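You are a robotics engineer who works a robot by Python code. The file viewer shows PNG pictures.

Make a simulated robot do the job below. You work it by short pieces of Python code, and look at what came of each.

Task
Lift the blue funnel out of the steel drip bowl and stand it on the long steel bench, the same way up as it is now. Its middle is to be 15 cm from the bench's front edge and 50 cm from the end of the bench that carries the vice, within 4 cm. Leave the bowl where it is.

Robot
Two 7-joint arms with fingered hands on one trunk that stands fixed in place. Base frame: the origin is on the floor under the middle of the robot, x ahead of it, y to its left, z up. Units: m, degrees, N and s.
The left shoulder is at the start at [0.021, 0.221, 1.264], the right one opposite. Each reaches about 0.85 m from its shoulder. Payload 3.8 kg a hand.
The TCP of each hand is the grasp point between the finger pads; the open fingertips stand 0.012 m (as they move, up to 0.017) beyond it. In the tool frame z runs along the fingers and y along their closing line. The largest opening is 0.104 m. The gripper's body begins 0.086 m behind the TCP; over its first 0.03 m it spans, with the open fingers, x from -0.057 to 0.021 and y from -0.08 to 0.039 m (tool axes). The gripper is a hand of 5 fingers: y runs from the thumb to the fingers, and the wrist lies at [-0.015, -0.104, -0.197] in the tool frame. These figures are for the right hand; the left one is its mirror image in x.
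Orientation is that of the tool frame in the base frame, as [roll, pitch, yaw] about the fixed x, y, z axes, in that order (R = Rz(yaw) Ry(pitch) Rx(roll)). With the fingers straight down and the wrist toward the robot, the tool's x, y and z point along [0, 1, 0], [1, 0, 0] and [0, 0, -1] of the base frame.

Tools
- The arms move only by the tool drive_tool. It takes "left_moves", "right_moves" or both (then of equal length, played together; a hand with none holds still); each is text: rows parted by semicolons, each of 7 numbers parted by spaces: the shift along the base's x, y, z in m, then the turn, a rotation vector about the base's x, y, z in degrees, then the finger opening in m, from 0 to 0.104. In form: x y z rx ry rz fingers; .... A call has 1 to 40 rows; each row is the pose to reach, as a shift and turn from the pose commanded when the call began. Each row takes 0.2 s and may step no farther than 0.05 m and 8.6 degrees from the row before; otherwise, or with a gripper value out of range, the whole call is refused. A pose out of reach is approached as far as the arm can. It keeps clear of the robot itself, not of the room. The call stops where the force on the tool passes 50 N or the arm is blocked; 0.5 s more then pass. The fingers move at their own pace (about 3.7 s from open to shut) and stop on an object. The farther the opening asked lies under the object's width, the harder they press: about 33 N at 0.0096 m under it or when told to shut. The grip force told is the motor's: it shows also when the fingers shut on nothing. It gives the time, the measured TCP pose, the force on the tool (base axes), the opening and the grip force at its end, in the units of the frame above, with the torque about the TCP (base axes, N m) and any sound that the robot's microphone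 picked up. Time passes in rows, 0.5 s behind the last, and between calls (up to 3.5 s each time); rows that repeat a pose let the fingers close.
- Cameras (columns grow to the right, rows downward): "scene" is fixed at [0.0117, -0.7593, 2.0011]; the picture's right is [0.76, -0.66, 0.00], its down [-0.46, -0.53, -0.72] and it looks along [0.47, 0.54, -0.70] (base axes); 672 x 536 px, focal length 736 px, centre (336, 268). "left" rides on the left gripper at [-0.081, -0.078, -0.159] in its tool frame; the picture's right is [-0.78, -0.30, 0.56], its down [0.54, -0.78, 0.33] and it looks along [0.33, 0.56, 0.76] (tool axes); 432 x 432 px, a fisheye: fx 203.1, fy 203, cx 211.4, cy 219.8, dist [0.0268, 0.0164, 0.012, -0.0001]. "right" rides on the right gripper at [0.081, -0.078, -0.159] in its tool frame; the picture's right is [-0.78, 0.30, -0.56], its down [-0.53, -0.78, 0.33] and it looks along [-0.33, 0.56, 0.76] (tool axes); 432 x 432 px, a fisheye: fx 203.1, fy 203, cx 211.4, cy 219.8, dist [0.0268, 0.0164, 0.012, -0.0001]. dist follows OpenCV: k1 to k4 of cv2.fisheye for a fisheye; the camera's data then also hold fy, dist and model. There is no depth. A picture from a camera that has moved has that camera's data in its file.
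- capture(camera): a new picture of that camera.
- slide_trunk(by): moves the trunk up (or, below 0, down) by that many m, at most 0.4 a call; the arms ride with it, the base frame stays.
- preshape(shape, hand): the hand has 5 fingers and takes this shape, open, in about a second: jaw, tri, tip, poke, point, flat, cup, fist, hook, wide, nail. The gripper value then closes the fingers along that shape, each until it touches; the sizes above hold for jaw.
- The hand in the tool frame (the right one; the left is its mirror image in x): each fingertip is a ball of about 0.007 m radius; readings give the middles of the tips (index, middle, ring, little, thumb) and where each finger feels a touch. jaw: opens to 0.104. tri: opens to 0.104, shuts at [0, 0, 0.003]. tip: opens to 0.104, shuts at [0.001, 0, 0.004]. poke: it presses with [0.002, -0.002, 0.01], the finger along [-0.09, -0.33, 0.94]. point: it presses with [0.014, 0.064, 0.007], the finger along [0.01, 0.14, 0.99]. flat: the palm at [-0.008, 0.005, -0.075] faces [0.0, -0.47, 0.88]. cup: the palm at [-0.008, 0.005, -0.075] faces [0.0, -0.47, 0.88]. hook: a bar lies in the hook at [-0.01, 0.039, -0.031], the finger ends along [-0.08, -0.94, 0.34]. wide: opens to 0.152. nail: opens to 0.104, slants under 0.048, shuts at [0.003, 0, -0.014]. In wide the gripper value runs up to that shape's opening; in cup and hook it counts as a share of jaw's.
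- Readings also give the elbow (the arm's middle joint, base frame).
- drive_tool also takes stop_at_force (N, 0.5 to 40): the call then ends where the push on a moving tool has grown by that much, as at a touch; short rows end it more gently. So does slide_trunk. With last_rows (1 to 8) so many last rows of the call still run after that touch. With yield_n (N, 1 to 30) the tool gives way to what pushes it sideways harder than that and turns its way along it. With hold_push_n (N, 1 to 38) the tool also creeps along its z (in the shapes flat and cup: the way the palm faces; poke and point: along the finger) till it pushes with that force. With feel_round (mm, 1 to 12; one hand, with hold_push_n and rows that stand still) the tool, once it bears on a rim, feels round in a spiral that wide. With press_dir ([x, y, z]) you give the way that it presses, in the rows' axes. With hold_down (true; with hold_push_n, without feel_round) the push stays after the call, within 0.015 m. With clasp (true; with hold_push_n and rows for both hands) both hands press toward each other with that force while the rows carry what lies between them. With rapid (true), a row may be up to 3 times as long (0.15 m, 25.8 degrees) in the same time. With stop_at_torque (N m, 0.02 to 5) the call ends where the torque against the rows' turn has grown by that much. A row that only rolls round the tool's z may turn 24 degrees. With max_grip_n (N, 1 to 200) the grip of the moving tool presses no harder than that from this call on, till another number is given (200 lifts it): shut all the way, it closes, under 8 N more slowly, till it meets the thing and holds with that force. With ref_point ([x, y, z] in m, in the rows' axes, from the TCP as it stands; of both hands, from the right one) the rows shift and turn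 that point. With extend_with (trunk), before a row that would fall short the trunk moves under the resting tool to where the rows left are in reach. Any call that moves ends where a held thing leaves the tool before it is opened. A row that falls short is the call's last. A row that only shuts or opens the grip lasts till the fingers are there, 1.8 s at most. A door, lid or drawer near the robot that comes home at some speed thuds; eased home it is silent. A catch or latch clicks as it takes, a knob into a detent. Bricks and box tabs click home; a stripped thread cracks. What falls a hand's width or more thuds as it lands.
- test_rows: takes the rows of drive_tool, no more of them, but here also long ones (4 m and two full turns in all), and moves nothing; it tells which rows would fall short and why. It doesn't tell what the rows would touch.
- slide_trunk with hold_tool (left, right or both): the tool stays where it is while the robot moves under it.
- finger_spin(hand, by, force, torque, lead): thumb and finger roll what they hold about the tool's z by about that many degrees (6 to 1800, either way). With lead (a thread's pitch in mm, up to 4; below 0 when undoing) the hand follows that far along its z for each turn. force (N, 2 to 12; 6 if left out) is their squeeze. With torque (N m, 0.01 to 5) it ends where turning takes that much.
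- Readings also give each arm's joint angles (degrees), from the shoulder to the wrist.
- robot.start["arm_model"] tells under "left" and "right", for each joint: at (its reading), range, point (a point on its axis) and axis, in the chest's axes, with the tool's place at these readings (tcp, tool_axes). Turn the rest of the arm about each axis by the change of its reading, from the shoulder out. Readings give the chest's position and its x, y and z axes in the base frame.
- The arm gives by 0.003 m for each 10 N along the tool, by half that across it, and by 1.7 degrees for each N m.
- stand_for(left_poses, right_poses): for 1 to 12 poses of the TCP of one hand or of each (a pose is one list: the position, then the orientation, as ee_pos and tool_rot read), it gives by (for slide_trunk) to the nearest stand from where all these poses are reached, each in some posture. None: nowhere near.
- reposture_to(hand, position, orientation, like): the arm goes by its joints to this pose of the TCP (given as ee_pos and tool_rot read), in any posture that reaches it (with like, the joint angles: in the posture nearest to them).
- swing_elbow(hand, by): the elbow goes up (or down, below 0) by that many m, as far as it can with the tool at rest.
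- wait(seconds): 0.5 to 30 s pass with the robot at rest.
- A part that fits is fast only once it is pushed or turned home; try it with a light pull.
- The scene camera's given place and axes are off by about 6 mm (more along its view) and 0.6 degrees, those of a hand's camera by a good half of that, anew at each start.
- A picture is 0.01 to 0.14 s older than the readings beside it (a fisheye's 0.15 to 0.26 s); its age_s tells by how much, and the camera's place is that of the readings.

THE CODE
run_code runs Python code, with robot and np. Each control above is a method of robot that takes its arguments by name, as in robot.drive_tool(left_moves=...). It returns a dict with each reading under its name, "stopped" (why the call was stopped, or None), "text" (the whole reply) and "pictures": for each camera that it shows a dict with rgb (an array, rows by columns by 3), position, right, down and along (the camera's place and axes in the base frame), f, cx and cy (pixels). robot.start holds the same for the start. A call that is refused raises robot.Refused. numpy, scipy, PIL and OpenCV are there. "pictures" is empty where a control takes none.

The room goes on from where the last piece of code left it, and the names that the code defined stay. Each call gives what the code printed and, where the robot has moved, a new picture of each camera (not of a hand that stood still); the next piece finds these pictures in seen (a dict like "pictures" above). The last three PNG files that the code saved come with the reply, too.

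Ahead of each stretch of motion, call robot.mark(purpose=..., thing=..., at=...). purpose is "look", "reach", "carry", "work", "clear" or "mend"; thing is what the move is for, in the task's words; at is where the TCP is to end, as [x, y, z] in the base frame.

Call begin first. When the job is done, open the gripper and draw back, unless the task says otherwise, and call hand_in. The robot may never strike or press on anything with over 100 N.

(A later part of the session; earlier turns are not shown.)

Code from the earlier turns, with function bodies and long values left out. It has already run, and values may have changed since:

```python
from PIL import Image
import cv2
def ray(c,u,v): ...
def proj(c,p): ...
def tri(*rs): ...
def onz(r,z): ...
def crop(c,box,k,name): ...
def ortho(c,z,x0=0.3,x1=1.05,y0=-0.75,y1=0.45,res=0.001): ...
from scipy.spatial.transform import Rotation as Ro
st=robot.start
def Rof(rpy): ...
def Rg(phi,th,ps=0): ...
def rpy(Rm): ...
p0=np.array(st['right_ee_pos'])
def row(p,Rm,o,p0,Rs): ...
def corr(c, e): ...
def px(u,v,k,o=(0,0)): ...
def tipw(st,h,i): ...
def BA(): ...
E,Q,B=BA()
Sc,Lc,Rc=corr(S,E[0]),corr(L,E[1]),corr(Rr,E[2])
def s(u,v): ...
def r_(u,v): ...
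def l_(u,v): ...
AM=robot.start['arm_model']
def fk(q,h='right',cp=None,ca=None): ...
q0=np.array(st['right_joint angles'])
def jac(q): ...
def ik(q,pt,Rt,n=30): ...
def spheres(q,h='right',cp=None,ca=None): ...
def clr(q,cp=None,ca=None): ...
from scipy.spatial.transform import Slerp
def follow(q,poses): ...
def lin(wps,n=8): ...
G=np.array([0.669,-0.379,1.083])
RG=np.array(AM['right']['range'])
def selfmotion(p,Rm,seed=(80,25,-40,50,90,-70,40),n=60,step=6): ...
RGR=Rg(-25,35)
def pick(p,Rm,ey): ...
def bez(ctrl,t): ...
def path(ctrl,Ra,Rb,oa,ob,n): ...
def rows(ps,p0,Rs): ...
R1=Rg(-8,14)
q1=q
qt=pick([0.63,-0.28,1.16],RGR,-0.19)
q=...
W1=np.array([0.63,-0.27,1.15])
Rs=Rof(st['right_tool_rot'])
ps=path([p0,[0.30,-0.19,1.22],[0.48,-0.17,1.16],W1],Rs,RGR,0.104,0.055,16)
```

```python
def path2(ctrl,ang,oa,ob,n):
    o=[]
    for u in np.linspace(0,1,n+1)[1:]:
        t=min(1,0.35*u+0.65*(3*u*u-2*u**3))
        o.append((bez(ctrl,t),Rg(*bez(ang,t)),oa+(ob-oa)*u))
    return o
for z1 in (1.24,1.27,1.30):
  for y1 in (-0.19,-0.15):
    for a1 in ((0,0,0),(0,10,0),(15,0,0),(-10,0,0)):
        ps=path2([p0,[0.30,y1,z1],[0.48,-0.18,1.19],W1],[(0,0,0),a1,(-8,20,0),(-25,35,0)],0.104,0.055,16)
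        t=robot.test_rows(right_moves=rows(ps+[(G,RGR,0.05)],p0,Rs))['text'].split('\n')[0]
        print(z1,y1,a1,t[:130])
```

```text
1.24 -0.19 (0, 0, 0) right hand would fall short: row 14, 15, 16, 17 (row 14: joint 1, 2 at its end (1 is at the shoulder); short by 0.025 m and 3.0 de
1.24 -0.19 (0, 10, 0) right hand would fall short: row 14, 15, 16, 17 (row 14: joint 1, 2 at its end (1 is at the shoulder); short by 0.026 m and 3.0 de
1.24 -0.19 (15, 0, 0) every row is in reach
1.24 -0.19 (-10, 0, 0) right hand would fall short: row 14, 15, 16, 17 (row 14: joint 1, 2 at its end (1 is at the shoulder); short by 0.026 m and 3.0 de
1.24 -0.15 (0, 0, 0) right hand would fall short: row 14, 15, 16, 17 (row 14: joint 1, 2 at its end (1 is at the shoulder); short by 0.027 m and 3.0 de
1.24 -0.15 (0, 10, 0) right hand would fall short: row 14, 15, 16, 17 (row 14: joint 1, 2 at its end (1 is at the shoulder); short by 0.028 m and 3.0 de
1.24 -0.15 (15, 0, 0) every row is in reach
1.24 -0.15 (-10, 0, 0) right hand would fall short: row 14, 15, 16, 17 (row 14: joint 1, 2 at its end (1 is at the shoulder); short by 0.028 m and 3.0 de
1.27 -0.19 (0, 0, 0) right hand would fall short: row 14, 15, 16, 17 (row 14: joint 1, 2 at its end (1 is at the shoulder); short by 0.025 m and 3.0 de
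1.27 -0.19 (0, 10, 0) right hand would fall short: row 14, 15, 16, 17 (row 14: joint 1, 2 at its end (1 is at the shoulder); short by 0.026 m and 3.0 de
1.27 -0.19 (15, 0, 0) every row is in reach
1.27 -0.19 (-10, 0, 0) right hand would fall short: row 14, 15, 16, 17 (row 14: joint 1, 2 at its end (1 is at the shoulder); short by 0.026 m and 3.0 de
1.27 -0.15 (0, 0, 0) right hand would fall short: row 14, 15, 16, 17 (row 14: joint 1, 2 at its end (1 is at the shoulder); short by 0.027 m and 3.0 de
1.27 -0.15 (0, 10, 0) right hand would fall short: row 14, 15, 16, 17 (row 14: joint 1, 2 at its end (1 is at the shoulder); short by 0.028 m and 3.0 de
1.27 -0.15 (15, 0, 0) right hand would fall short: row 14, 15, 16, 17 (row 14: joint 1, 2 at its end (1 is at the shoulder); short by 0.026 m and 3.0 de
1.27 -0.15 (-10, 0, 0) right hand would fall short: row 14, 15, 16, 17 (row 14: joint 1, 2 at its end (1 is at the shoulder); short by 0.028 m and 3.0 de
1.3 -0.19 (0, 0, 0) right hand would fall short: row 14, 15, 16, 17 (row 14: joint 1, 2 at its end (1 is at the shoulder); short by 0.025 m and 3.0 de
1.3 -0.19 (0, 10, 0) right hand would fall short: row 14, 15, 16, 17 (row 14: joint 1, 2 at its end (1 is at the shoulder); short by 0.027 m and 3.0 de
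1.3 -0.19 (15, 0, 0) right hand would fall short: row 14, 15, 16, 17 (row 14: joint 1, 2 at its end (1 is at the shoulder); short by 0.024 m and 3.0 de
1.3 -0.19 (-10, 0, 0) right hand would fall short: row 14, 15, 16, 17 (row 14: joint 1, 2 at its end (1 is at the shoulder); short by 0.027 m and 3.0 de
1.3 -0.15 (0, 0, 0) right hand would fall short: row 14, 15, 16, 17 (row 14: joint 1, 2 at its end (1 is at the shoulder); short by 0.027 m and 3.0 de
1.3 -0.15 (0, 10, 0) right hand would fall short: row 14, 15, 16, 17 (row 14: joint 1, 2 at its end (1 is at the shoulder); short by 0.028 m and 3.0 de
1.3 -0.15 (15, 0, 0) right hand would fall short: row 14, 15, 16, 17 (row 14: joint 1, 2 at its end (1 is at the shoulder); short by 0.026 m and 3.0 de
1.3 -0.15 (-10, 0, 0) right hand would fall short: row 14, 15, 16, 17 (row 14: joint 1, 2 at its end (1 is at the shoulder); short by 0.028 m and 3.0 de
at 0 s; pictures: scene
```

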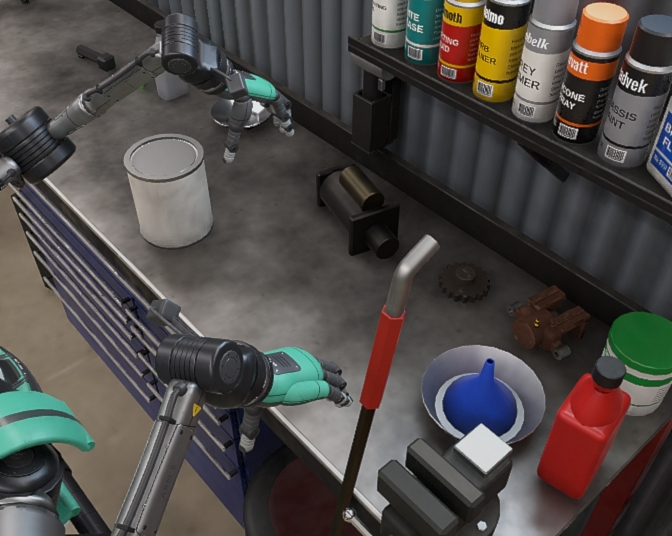

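```python
for z1,z2 in ((1.15,1.15),(1.18,1.16),(1.21,1.17)):
  for y1 in (-0.20,-0.16):
    for a1 in ((0,0,0),(8,0,0),(15,0,0),(25,0,0),(35,0,0)):
        ps=path2([p0,[0.30,y1,z1],[0.48,-0.18,z2],W1],[(0,0,0),a1,(-8,20,0),(-25,35,0)],0.104,0.055,16)
        t=robot.test_rows(right_moves=rows(ps+[(G,RGR,0.05)],p0,Rs))['text'].split('\n')[0]
        o=follow(q0,[(a,b) for a,b,_ in ps])
        print(z1,y1,a1,t[:80],min(clr(q)[0] for q,e in o))
```

```text
1.15 -0.2 (0, 0, 0) every row is in reach (0.036, 'fing')
1.15 -0.2 (8, 0, 0) every row is in reach (0.037, 'fing')
1.15 -0.2 (15, 0, 0) every row is in reach (0.038, 'fing')
1.15 -0.2 (25, 0, 0) every row is in reach (0.039, 'fing')
1.15 -0.2 (35, 0, 0) every row is in reach (0.04, 'fing')
1.15 -0.16 (0, 0, 0) right hand would fall short: row 5 (row 5: joint 4 at its end (1 is at the shoul (0.047, 'fing')
1.15 -0.16 (8, 0, 0) every row is in reach (0.047, 'fing')
1.15 -0.16 (15, 0, 0) every row is in reach (0.046, 'fing')
1.15 -0.16 (25, 0, 0) every row is in reach (0.046, 'fing')
1.15 -0.16 (35, 0, 0) every row is in reach (0.045, 'fing')
1.18 -0.2 (0, 0, 0) every row is in reach (0.038, 'fing')
1.18 -0.2 (8, 0, 0) every row is in reach (0.039, 'fing')
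1.18 -0.2 (15, 0, 0) every row is in reach (0.04, 'fing')
1.18 -0.2 (25, 0, 0) every row is in reach (0.041, 'fing')
1.18 -0.2 (35, 0, 0) every row is in reach (0.042, 'fing')
1.18 -0.16 (0, 0, 0) every row is in reach (0.047, 'fore')
1.18 -0.16 (8, 0, 0) every row is in reach (0.047, 'fore')
1.18 -0.16 (15, 0, 0) every row is in reach (0.048, 'fing')
1.18 -0.16 (25, 0, 0) every row is in reach (0.047, 'fing')
1.18 -0.16 (35, 0, 0) every row is in reach (0.047, 'fing')
1.21 -0.2 (0, 0, 0) every row is in reach (0.039, 'fing')
1.21 -0.2 (8, 0, 0) every row is in reach (0.041, 'fing')
1.21 -0.2 (15, 0, 0) every row is in reach (0.042, 'fing')
1.21 -0.2 (25, 0, 0) every row is in reach (0.043, 'fing')
1.21 -0.2 (35, 0, 0) every row is in reach (0.044, 'fing')
1.21 -0.16 (0, 0, 0) right hand would fall short: row 14, 15, 16, 17 (row 14: joint 1, 2 at its end ( (0.051, 'fing')
1.21 -0.16 (8, 0, 0) every row is in reach (0.047, 'fore')
1.21 -0.16 (15, 0, 0) every row is in reach (0.047, 'fore')
1.21 -0.16 (25, 0, 0) every row is in reach (0.048, 'fore')
1.21 -0.16 (35, 0, 0) every row is in reach (0.048, 'fing')
at 0 s; pictures: scene
```

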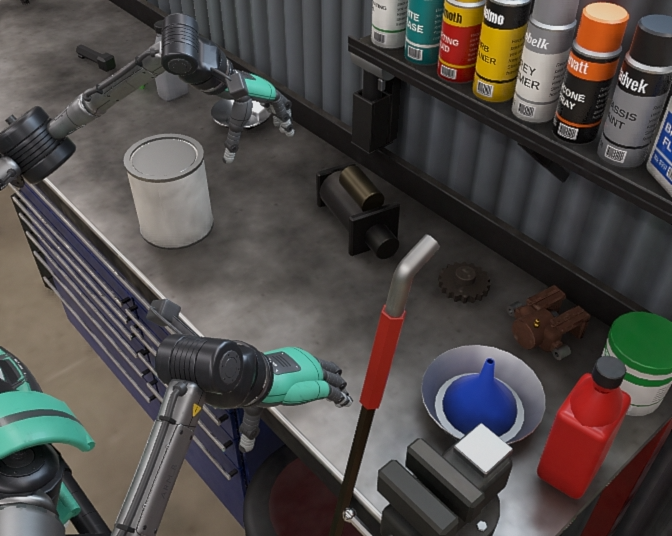

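```python
W1=np.array([0.63,-0.268,1.15])
ps=path2([p0,[0.30,-0.17,1.18],[0.48,-0.18,1.16],W1],[(0,0,0),(20,0,0),(-8,20,0),(-25,35,0)],0.104,0.055,16)
t=robot.test_rows(right_moves=rows(ps,p0,Rs))['text'];print(t)
if t.startswith('every'):
    robot.mark(purpose='reach',thing='blue funnel',at=[0.669,-0.379,1.083])
    r1=robot.drive_tool(right_moves=rows(ps,p0,Rs))
    print(r1['text'])
```

```text
every row is in reach
right fingertips at the last pose, as now bent (base frame): [[0.684, -0.29, 1.144], [0.679, -0.303, 1.153], [0.674, -0.314, 1.166], [0.671, -0.314, 1.19], [0.576, -0.244, 1.148]]
clock: 3.7
left_ee_pos: [0.5743, 0.0553, 1.3262]
left_tool_rot: [-179.8, 0.0, 89.9]
left_wrist_force: [0.4, -1.1, 0.1]
left_ft_torque: [0.0, 0.02, -0.03]
left_grip_width: 0.1034
left_gripper_force: 0.0
left_shape: jaw
left_fingertips: [[-0.0061, 0.0578, 0.0032], [0.0114, 0.0591, 0.0037], [0.0277, 0.0599, -0.0001], [0.0434, 0.0567, -0.019], [-0.0004, -0.0589, 0.0019]]
left_joint angles: [102.5, 16.2, -57.9, 71.2, 57.3, -102.1, 44.1]
left_elbow: [0.3008, 0.2756, 1.3321]
right_ee_pos: [0.6302, -0.2682, 1.1483]
right_tool_rot: [179.8, 35.2, 64.8]
right_wrist_force: [0.5, -0.3, 0.6]
right_ft_torque: [0.01, -0.01, -0.02]
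right_grip_width: 0.0563
right_gripper_force: 0.1
right_shape: jaw
right_fingertips: [[0.006, 0.0354, 0.0033], [-0.0105, 0.0355, 0.004], [-0.0271, 0.0361, -0.0001], [-0.0422, 0.0366, -0.0123], [0.0002, -0.0357, 0.0023]]
right_joint angles: [92.8, 22.5, -80.6, 60.3, 35.5, -103.1, 40.5]
right_elbow: [0.3015, -0.3084, 1.272]
right joints allow a turn about the tool's z of: [40.0, -70.0]
trunk travel left (down, up): [-0.336, 0.12]
chest position: [-0.0186, -0.0014, 1.2657]
chest axes: [[0.9992, 0.0, -0.0398], [0.0, 1.0, 0.0001], [0.0398, -0.0001, 0.9992]]
at 4 s; pictures: scene, right
```

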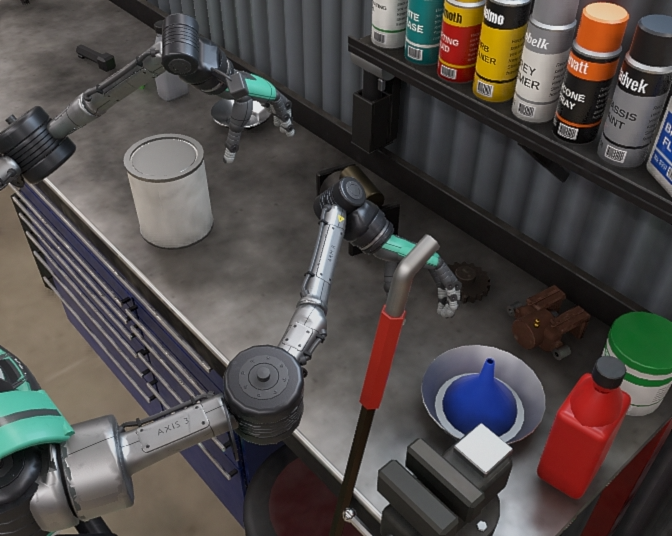

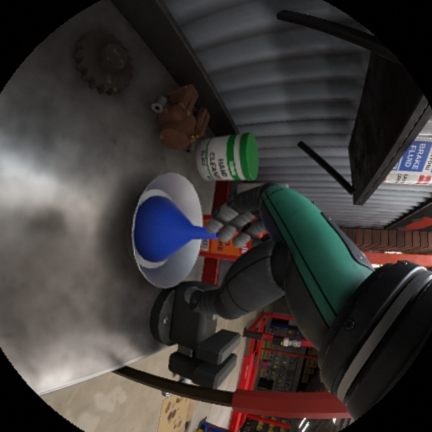

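```python
R1c=seen['right'];S1=seen['scene']
q1=np.array(r1['right_joint angles'])
for q in selfmotion(W1,RGR,seed=q1,n=22,step=6)[:24:2]:
    o=follow(q,lin([(W1,RGR),(G,RGR)]));qg=o[-1][0]
    o2=follow(qg,lin([(G,RGR),(G+[0,0.005,0.07],RGR)]));ql=o2[-1][0]
    print(q.round(0),fk(q)[2][3].round(3),'->',qg.round(0),fk(qg)[2][3].round(3),clr(qg)[0],'lift',clr(ql)[0])
k=7;box=(120,160,270,320)
im=np.array(Image.fromarray(R1c['rgb']).crop(box).resize((150*k,160*k),Image.BICUBIC))
Image.fromarray(im).save('a.png')
c=corr(R1c,E[2])
def ring(cn,r,z,n=40):
    a=np.linspace(0,2*np.pi,n);return np.stack([cn[0]+r*np.cos(a),cn[1]+r*np.sin(a),np.full(n,z)],1)
for r,z in ((0.062,0.984),(0.011,1.06),(0.006,1.106),(0.099,1.027)):
    for u in proj(c,ring(Q['spout'],r,z)):
        u=(u-box[:2]+.5)*k;cv2.circle(im,(int(u[0]),int(u[1])),1,(255,255,0),-1)
for i in range(5):
    u=(proj(c,tipw(r1,'right',i))-box[:2]+.5)*k;cv2.circle(im,(int(u[0]),int(u[1])),4,(255,0,0),-1)
Image.fromarray(im).save('b.png')
crop(R1c,(0,0,432,432),3,'c.png')
```

```text
[ 66. -10.  -1.  60. -50. -98.   3.] [ 0.291 -0.171  1.163] -> [ 68.   0.   4.  44. -45. -82.   5.] [ 0.299 -0.226  1.17 ] (0.063, 'fore') lift (0.066, 'fore')
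[  66.   -6.   -8.   60.  -42. -101.    5.] [ 0.294 -0.189  1.163] -> [ 68.   4.  -3.  44. -38. -83.   7.] [ 0.298 -0.239  1.17 ] (0.054, 'fore') lift (0.058, 'fore')
[  67.   -1.  -15.   60.  -34. -103.    8.] [ 0.297 -0.207  1.166] -> [ 68.   7. -11.  44. -30. -85.  10.] [ 0.298 -0.251  1.172] (0.045, 'fore') lift (0.049, 'fore')
[  68.    3.  -22.   60.  -26. -105.   12.] [ 0.299 -0.224  1.171] -> [ 69.  10. -18.  44. -23. -86.  12.] [ 0.298 -0.263  1.176] (0.036, 'fore') lift (0.041, 'fore')
[  70.    6.  -29.   60.  -18. -107.   15.] [ 0.301 -0.24   1.179] -> [ 70.  13. -26.  44. -15. -87.  15.] [ 0.297 -0.275  1.181] (0.027, 'fore') lift (0.033, 'fore')
[  72.   10.  -36.   60.  -10. -108.   19.] [ 0.302 -0.255  1.188] -> [ 72.  16. -34.  44.  -8. -88.  18.] [ 0.297 -0.285  1.187] (0.019, 'fore') lift (0.026, 'fore')
[  75.   13.  -43.   60.   -2. -108.   23.] [ 0.303 -0.268  1.199] -> [ 74.  18. -41.  44.  -1. -88.  21.] [ 0.297 -0.295  1.195] (0.013, 'fore') lift (0.019, 'fore')
[  78.   16.  -50.   60.    6. -108.   27.] [ 0.304 -0.279  1.212] -> [ 76.  20. -49.  44.   6. -88.  23.] [ 0.297 -0.303  1.204] (0.007, 'fore') lift (0.014, 'fore')
[  81.   18.  -57.   60.   13. -107.   30.] [ 0.304 -0.289  1.226] -> [ 79.  22. -57.  44.  13. -87.  26.] [ 0.297 -0.309  1.214] (0.002, 'fore') lift (0.01, 'fore')
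[  85.   20.  -65.   60.   21. -106.   34.] [ 0.304 -0.296  1.24 ] -> [ 82.  24. -65.  44.  20. -87.  29.] [ 0.297 -0.314  1.225] (-0.001, 'fore') lift (0.007, 'fore')
[  89.   21.  -73.   60.   28. -105.   37.] [ 0.303 -0.302  1.256] -> [ 85.  25. -74.  44.  27. -86.  31.] [ 0.297 -0.318  1.236] (-0.003, 'fore') lift (0.005, 'fore')
[  93.   22.  -80.   60.   36. -103.   40.] [ 0.302 -0.306  1.272] -> [ 88.  25. -82.  44.  34. -84.  33.] [ 0.297 -0.32   1.248] (-0.004, 'fore') lift (0.005, 'fore')
at 4 s; pictures: a.png, b.png, c.png
```

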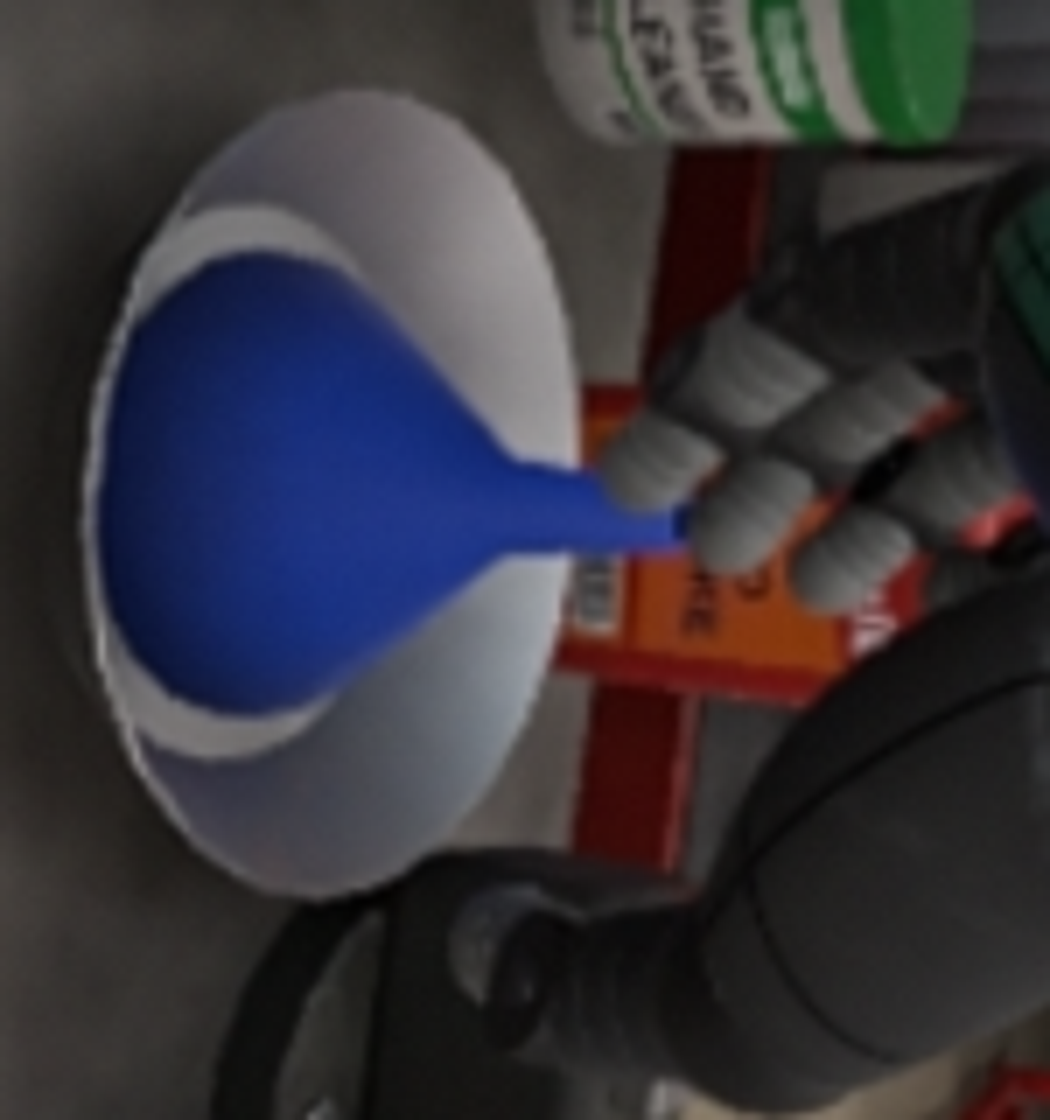

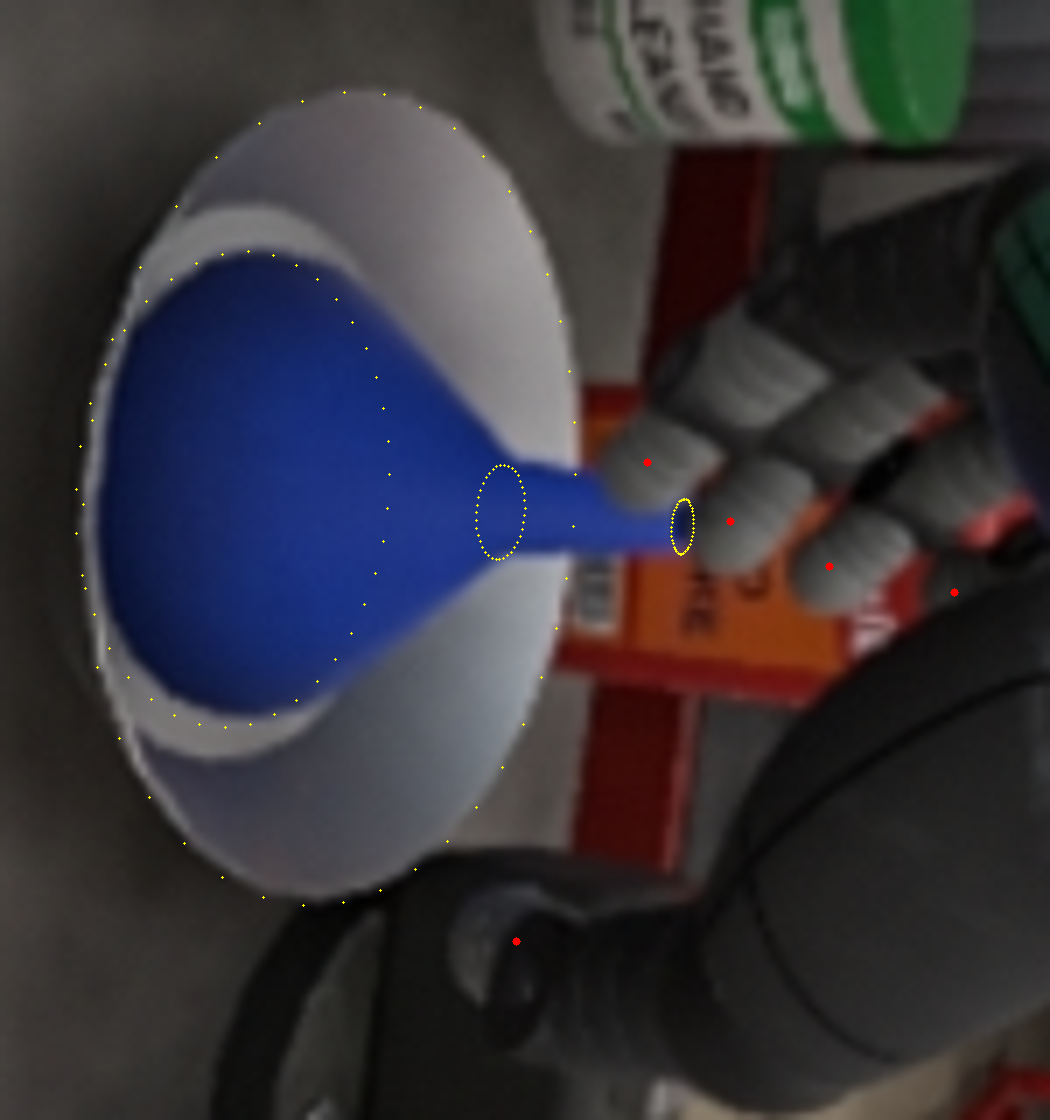

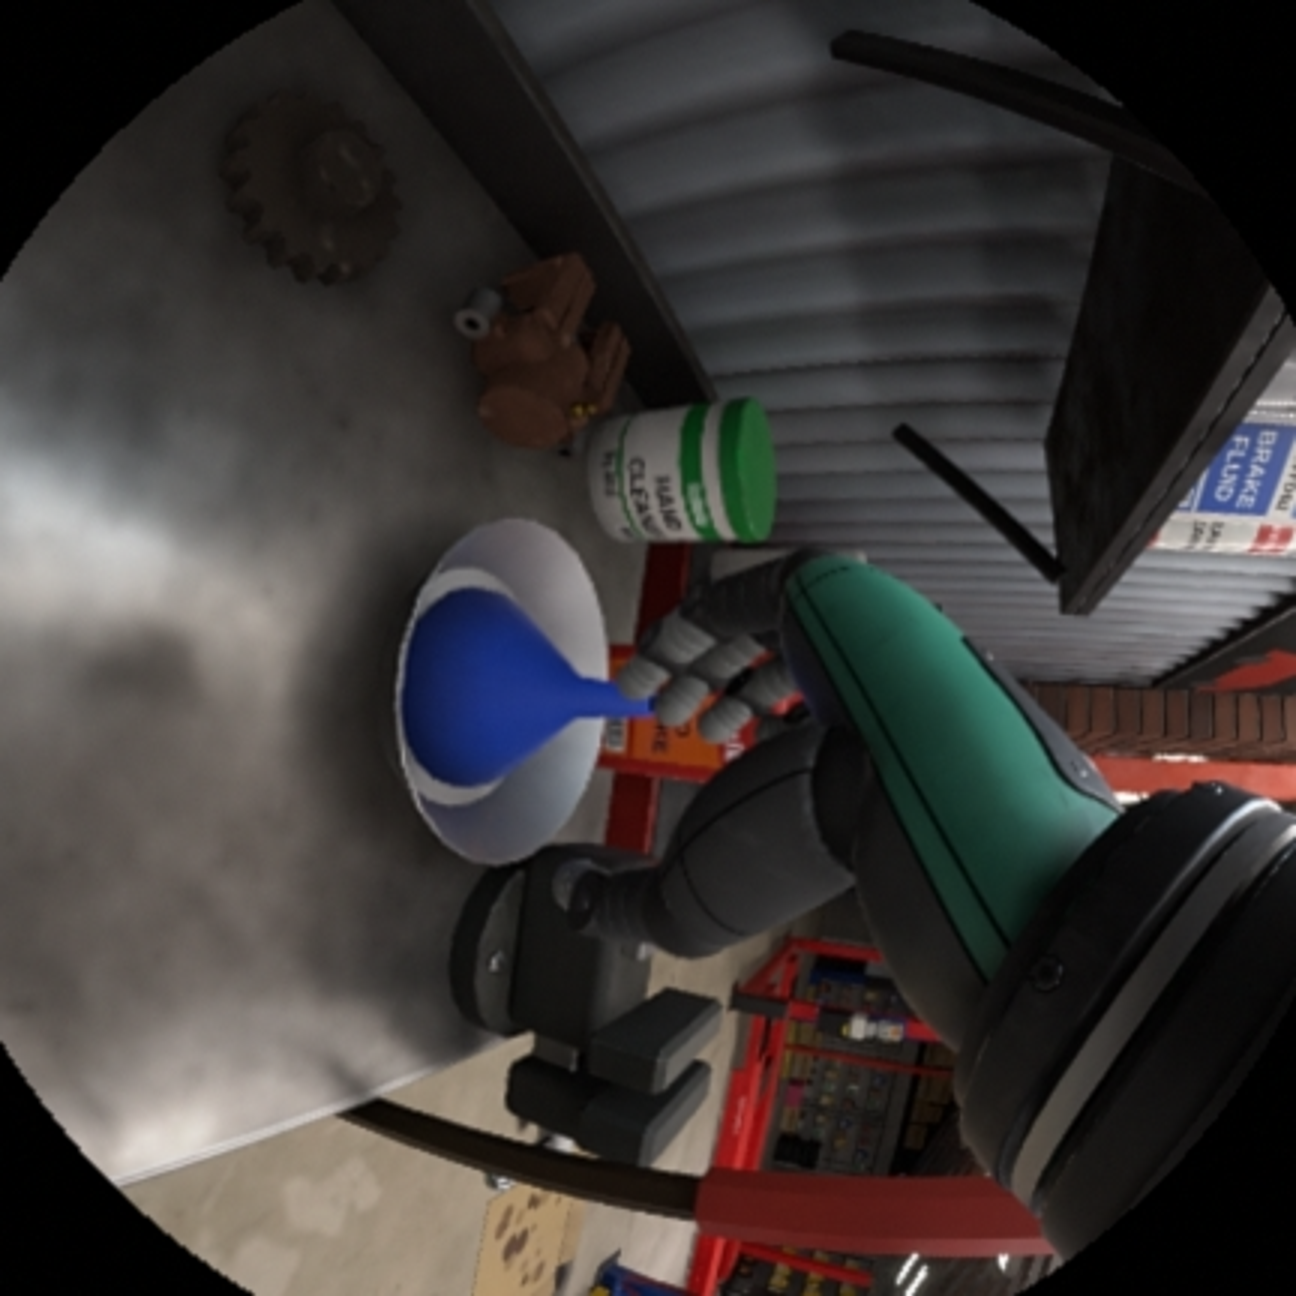

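```python
robot.mark(purpose='reach',thing='blue funnel',at=[0.671,-0.377,1.085])
r2=robot.swing_elbow(hand='right',by=-0.11)
def show(r):
    print('stopped',r['stopped'])
    print('\n'.join(l for l in r['text'].split('\n') if not l.startswith('left')))
show(r2)
```

```text
stopped None
clock: 5.6
right_ee_pos: [0.6306, -0.2685, 1.1486]
right_tool_rot: [179.8, 35.1, 64.9]
right_wrist_force: [-0.3, 0.2, -0.5]
right_ft_torque: [-0.01, -0.02, -0.01]
right_grip_width: 0.0563
right_gripper_force: 0.0
right_shape: jaw
right_fingertips: [[0.006, 0.0354, 0.0033], [-0.0105, 0.0355, 0.004], [-0.0271, 0.0361, -0.0001], [-0.0422, 0.0366, -0.0123], [0.0002, -0.0357, 0.0023]]
right_joint angles: [67.6, 1.3, -19.4, 60.4, -29.2, -104.7, 10.5]
right_elbow: [0.2975, -0.2178, 1.166]
trunk travel left (down, up): [-0.336, 0.12]
chest position: [-0.0185, -0.0001, 1.2648]
chest axes: [[0.9992, 0.0, -0.0404], [0.0, 1.0, 0.0], [0.0404, 0.0, 0.9992]]
at 6 s; pictures: scene
```

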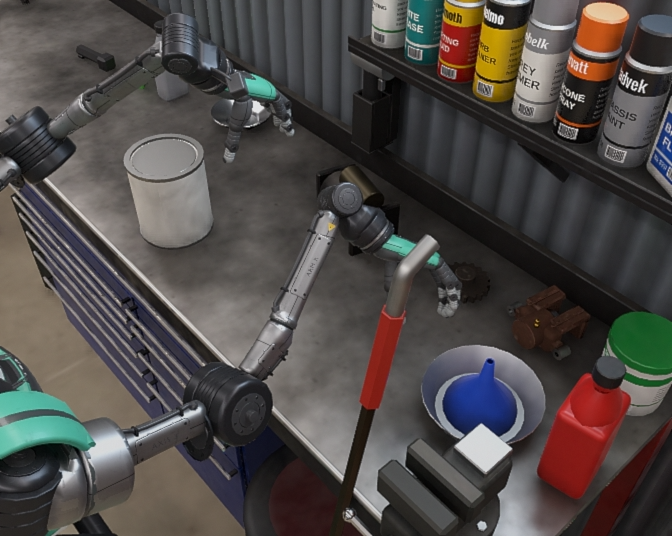

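```python
q2=np.array(r2['right_joint angles'])
AX=np.array([0.6698,-0.3795])
def graspat(phi,th,z=1.084):
    Rm=Rg(phi,th);h=np.array([-np.sin(np.radians(phi)),np.cos(np.radians(phi)),0])
    off=(Rm@np.array([-0.0015,0,0.003]))@h
    return np.r_[AX,z]-off*h,Rm
for phi,th in ((-25,35),(-30,35),(-28,38),(-25,42),(-27,42),(-33,33)):
    g,Rm=graspat(phi,th)
    qg=follow(q2,lin([(W1,RGR),(g,Rm)]))[-1][0]
    ql=follow(qg,lin([(g,Rm),(g+[-0.004,0.005,0.07],Rm)]))[-1][0]
    w=min(clr(q)[0] for q in selfmotion(g,Rm,seed=qg,n=18,step=8))
    t=robot.test_rows(right_moves=rows([(g,Rm,0.05),(g+[-0.004,0.005,0.07],Rm,0.05)],W1,RGR))['text'].split('\n')[0]
    print(phi,th,g.round(4),qg.round(0),clr(qg)[0],'lift',ql.round(0),clr(ql)[0],'worst',w,t)
```

```text
-25 35 [ 0.671  -0.3768  1.084 ] [ 69.   8. -15.  43. -26. -86.  12.] (0.041, 'fore') lift [ 76.   8. -15.  44. -26. -91.   7.] (0.045, 'fore') worst (-0.002, 'fore') every row is in reach
-30 35 [ 0.6713 -0.3769  1.084 ] [ 74.   6. -16.  34. -28. -85.  17.] (0.048, 'fore') lift [ 80.   6. -16.  35. -28. -91.  13.] (0.051, 'fore') worst (0.013, 'fore') every row is in reach
-28 38 [ 0.6712 -0.3768  1.084 ] [ 74.   6. -18.  34. -29. -85.  15.] (0.051, 'fore') lift [ 79.   6. -17.  36. -28. -91.  10.] (0.054, 'fore') worst (0.016, 'fore') every row is in reach
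-25 42 [ 0.6711 -0.3767  1.084 ] [ 72.   7. -20.  37. -29. -85.  12.] (0.053, 'fore') lift [ 77.   7. -19.  39. -29. -90.   7.] (0.056, 'fore') worst (0.017, 'fore') every row is in reach
-27 42 [ 0.6712 -0.3767  1.084 ] [ 74.   6. -20.  32. -30. -84.  15.] (0.056, 'fore') lift [ 80.   6. -19.  34. -30. -90.   9.] (0.06, 'fore') worst (0.024, 'fore') every row is in reach
-33 33 [ 0.6714 -0.3771  1.084 ] [ 77.   6. -15.  29. -28. -85.  21.] (0.048, 'fore') lift [ 83.   5. -15.  30. -28. -90.  16.] (0.052, 'fore') worst (0.017, 'fore') every row is in reach
at 6 s; pictures: scene
```

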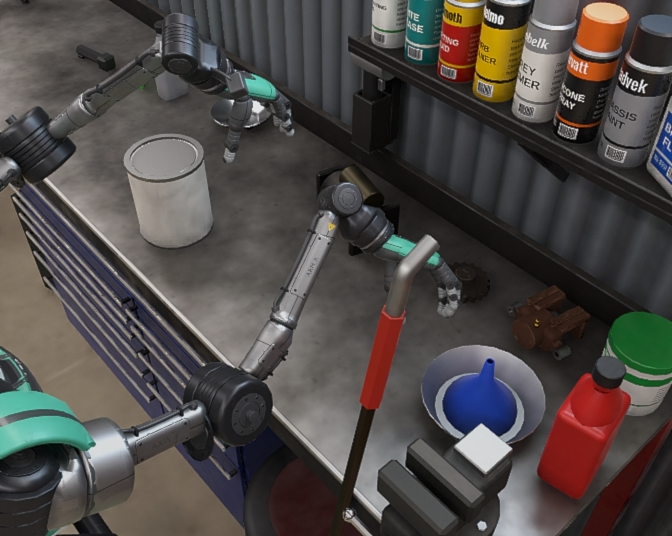

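```python
g,RG2=graspat(-28,38)
hv=np.array([np.sin(np.radians(28)),np.cos(np.radians(28)),0])
ps=path2([W1,g+0.04*hv+[0,0,0.04],g],[(-25,35,0),(-28,38,0),(-28,38,0)],0.055,0.038,9)
t=robot.test_rows(right_moves=rows(ps,W1,RGR))['text'];print(t)
if t.startswith('every'):
    robot.mark(purpose='reach',thing='blue funnel',at=g.round(3).tolist())
    r3=robot.drive_tool(right_moves=rows(ps,W1,RGR));show(r3)
    print(clr(r3['right_joint angles'],np.array(r3['chest position']),np.array(r3['chest axes']).T))
    c3=robot.capture(camera='right')['pictures']['right'];s3=robot.capture(camera='scene')['pictures']['scene']
    crop(c3,(110,170,290,350),6,'a.png');crop(s3,(400,290,560,450),6,'b.png')
```

```text
every row is in reach
right fingertips at the last pose, as now bent (base frame): [[0.703, -0.391, 1.077], [0.697, -0.403, 1.087], [0.693, -0.412, 1.1], [0.692, -0.417, 1.119], [0.638, -0.362, 1.081]]
stopped None
clock: 8.1
right_ee_pos: [0.672, -0.3772, 1.0825]
right_tool_rot: [-180.0, 37.9, 61.9]
right_wrist_force: [-1.4, -0.3, -1.0]
right_ft_torque: [-0.01, -0.03, 0.02]
right_grip_width: 0.0388
right_gripper_force: 0.1
right_shape: jaw
right_fingertips: [[0.0059, 0.0265, 0.0044], [-0.0111, 0.0258, 0.0049], [-0.0264, 0.0264, 0.0006], [-0.0431, 0.0295, -0.0118], [-0.0001, -0.026, 0.0029]]
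right_joint angles: [73.3, 6.7, -17.4, 34.8, -28.4, -85.2, 15.3]
right_elbow: [0.3049, -0.2471, 1.193]
right joints allow a turn about the tool's z of: [10.0, -40.0]
trunk travel left (down, up): [-0.336, 0.12]
chest position: [-0.0186, -0.0001, 1.2648]
chest axes: [[0.9992, 0.0, -0.0403], [0.0, 1.0, 0.0], [0.0403, 0.0, 0.9992]]
((0.051, 'fore'), (0.224, 'wrist/fing'))
at 8 s; pictures: scene, right, a.png, b.png
```

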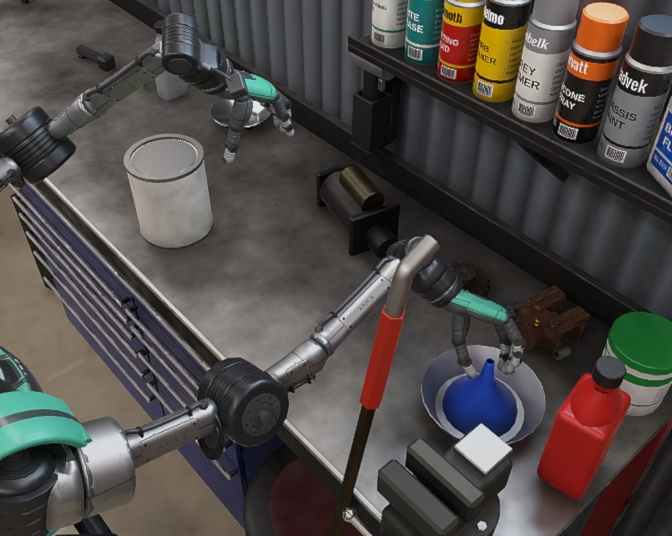

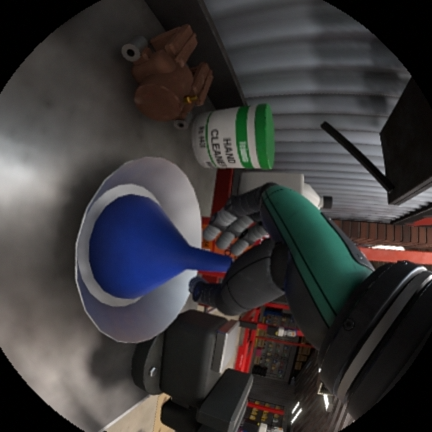

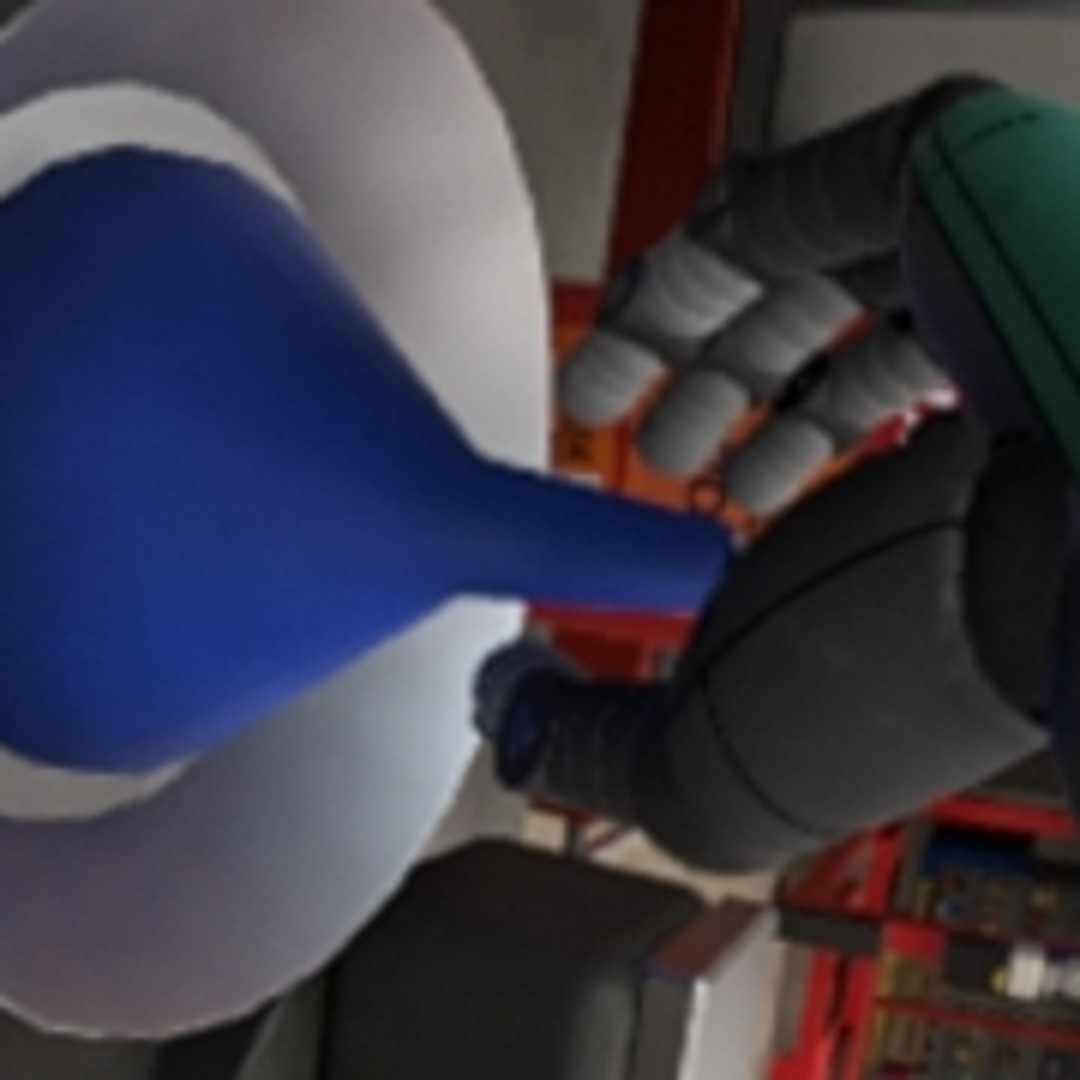

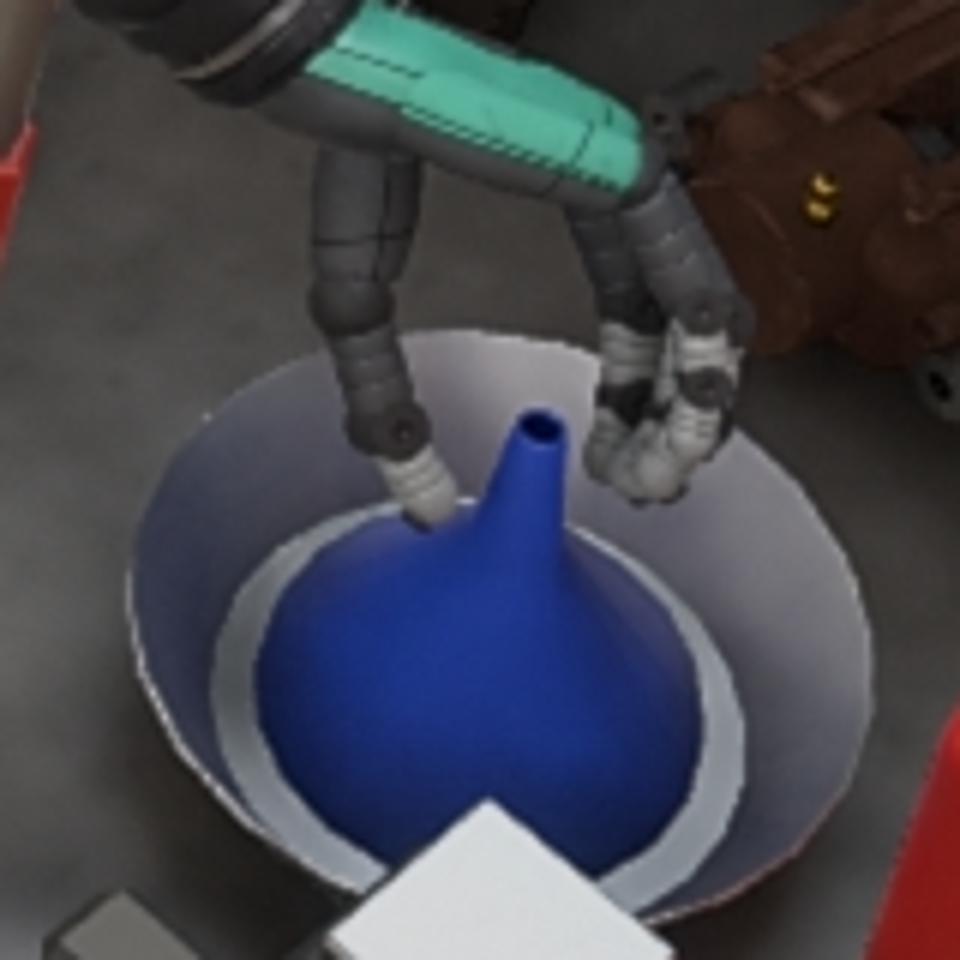

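```python
cc=corr(c3,E[2]);sc=corr(s3,E[0])
tip=tri(ray(cc,*px(718,576,6,(110,170))),ray(sc,*px(541,428,6,(400,290))),ray(Rc,*px(418,268,6,(160,110))));print(tip)
th=tri(ray(cc,*px(532,690,6,(110,170))),ray(sc,*px(431,501,6,(400,290))));print(th,tipw(r3,'right',4))
yv=RG2[:,1]
for i in range(5):
    d=tipw(r3,'right',i)-np.r_[tip[0][:2],0];print(i,round(d@hv,4),round(d@yv,4),round(d[2],4))
def overlay(c,cn,z0,box,k,name,r=None):
    im=np.array(Image.fromarray(c['rgb']).crop(box).resize(((box[2]-box[0])*k,(box[3]-box[1])*k),Image.BICUBIC))
    for rr,z in ((0.061,0.001),(0.0105,0.077),(0.006,0.122)):
        for u in proj(c,ring(cn,rr,z0+z)):
            u=(u-box[:2]+.5)*k;cv2.circle(im,(int(u[0]),int(u[1])),1,(255,255,0),-1)
    Image.fromarray(im).save(name)
overlay(cc,AX,0.984,(70,160,250,340),6,'a.png')
```

```text
(array([ 0.6691, -0.3792,  1.1048]), [0.0024, 0.0007, 0.0018])
(array([ 0.6473, -0.3658,  1.0811]), [0.0001, 0.0001]) [ 0.64818846 -0.36659474  1.08027308]
0 0.005 0.0281 1.0754
1 -0.0087 0.0274 1.0855
2 -0.0181 0.028 1.0982
3 -0.0237 0.0311 1.1183
4 0.0013 -0.0244 1.0803
at 8 s; pictures: a.png
```

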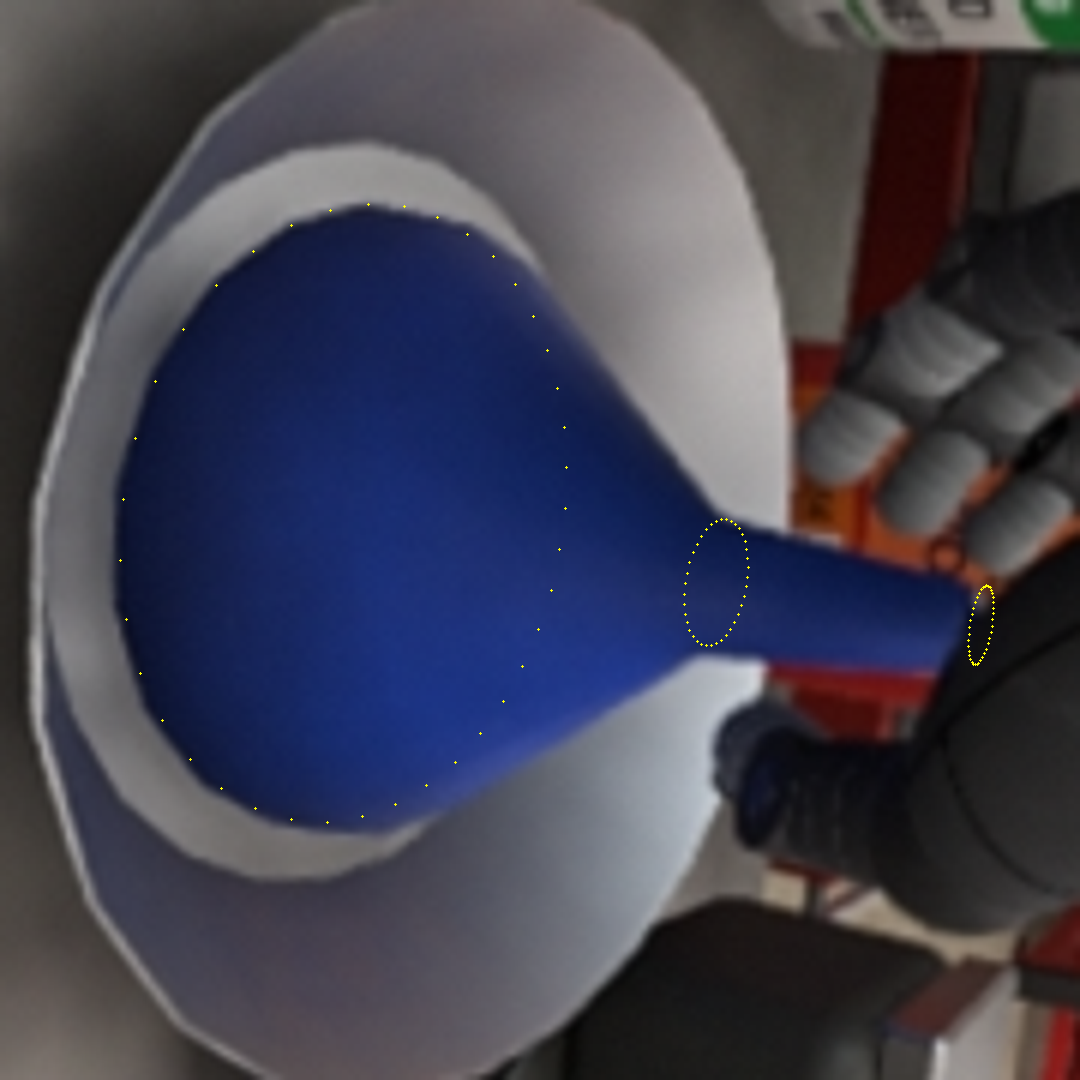

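```python
robot.mark(purpose='reach',thing='blue funnel',at=g.round(3).tolist())
r4=robot.drive_tool(right_moves='0 0 0 0 0 0 0',max_grip_n=10);show(r4)
c4=robot.capture(camera='right')['pictures']['right'];s4=robot.capture(camera='scene')['pictures']['scene']
overlay(corr(c4,E[2]),AX,0.984,(70,160,270,340),6,'a.png');overlay(corr(s4,E[0]),AX,0.984,(400,290,560,450),6,'b.png')
```

```text
stopped None
clock: 10.0
right_ee_pos: [0.6721, -0.3769, 1.0828]
right_tool_rot: [-180.0, 37.9, 61.9]
right_wrist_force: [-0.2, 0.2, 0.7]
right_mean force: [0.05, 0.1, 0.31]
right_ft_torque: [0.04, -0.01, -0.01]
right_grip_width: 0.0111
right_gripper_force: 6.9
right_shape: jaw
right_fingertips: [[0.0058, 0.011, 0.004], [-0.0106, 0.0111, 0.0039], [-0.0277, 0.0052, 0.0002], [-0.0432, 0.0065, -0.0117], [0.0002, -0.0162, 0.0025]]
right_touch: [[0.0041, 0.0073, 0.0055], [-0.0085, 0.0062, 0.0027], -, -, [-0.0013, -0.0102, 0.0037]]
right_joint angles: [73.4, 6.6, -17.4, 34.8, -28.4, -85.2, 15.3]
right_elbow: [0.3067, -0.2461, 1.1939]
right joints allow a turn about the tool's z of: [10.0, -40.0]
trunk travel left (down, up): [-0.336, 0.12]
chest position: [-0.0187, -0.0, 1.2648]
chest axes: [[0.9992, 0.0, -0.0403], [0.0, 1.0, 0.0], [0.0403, 0.0, 0.9992]]
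at 10 s; pictures: scene, right, a.png, b.png
```

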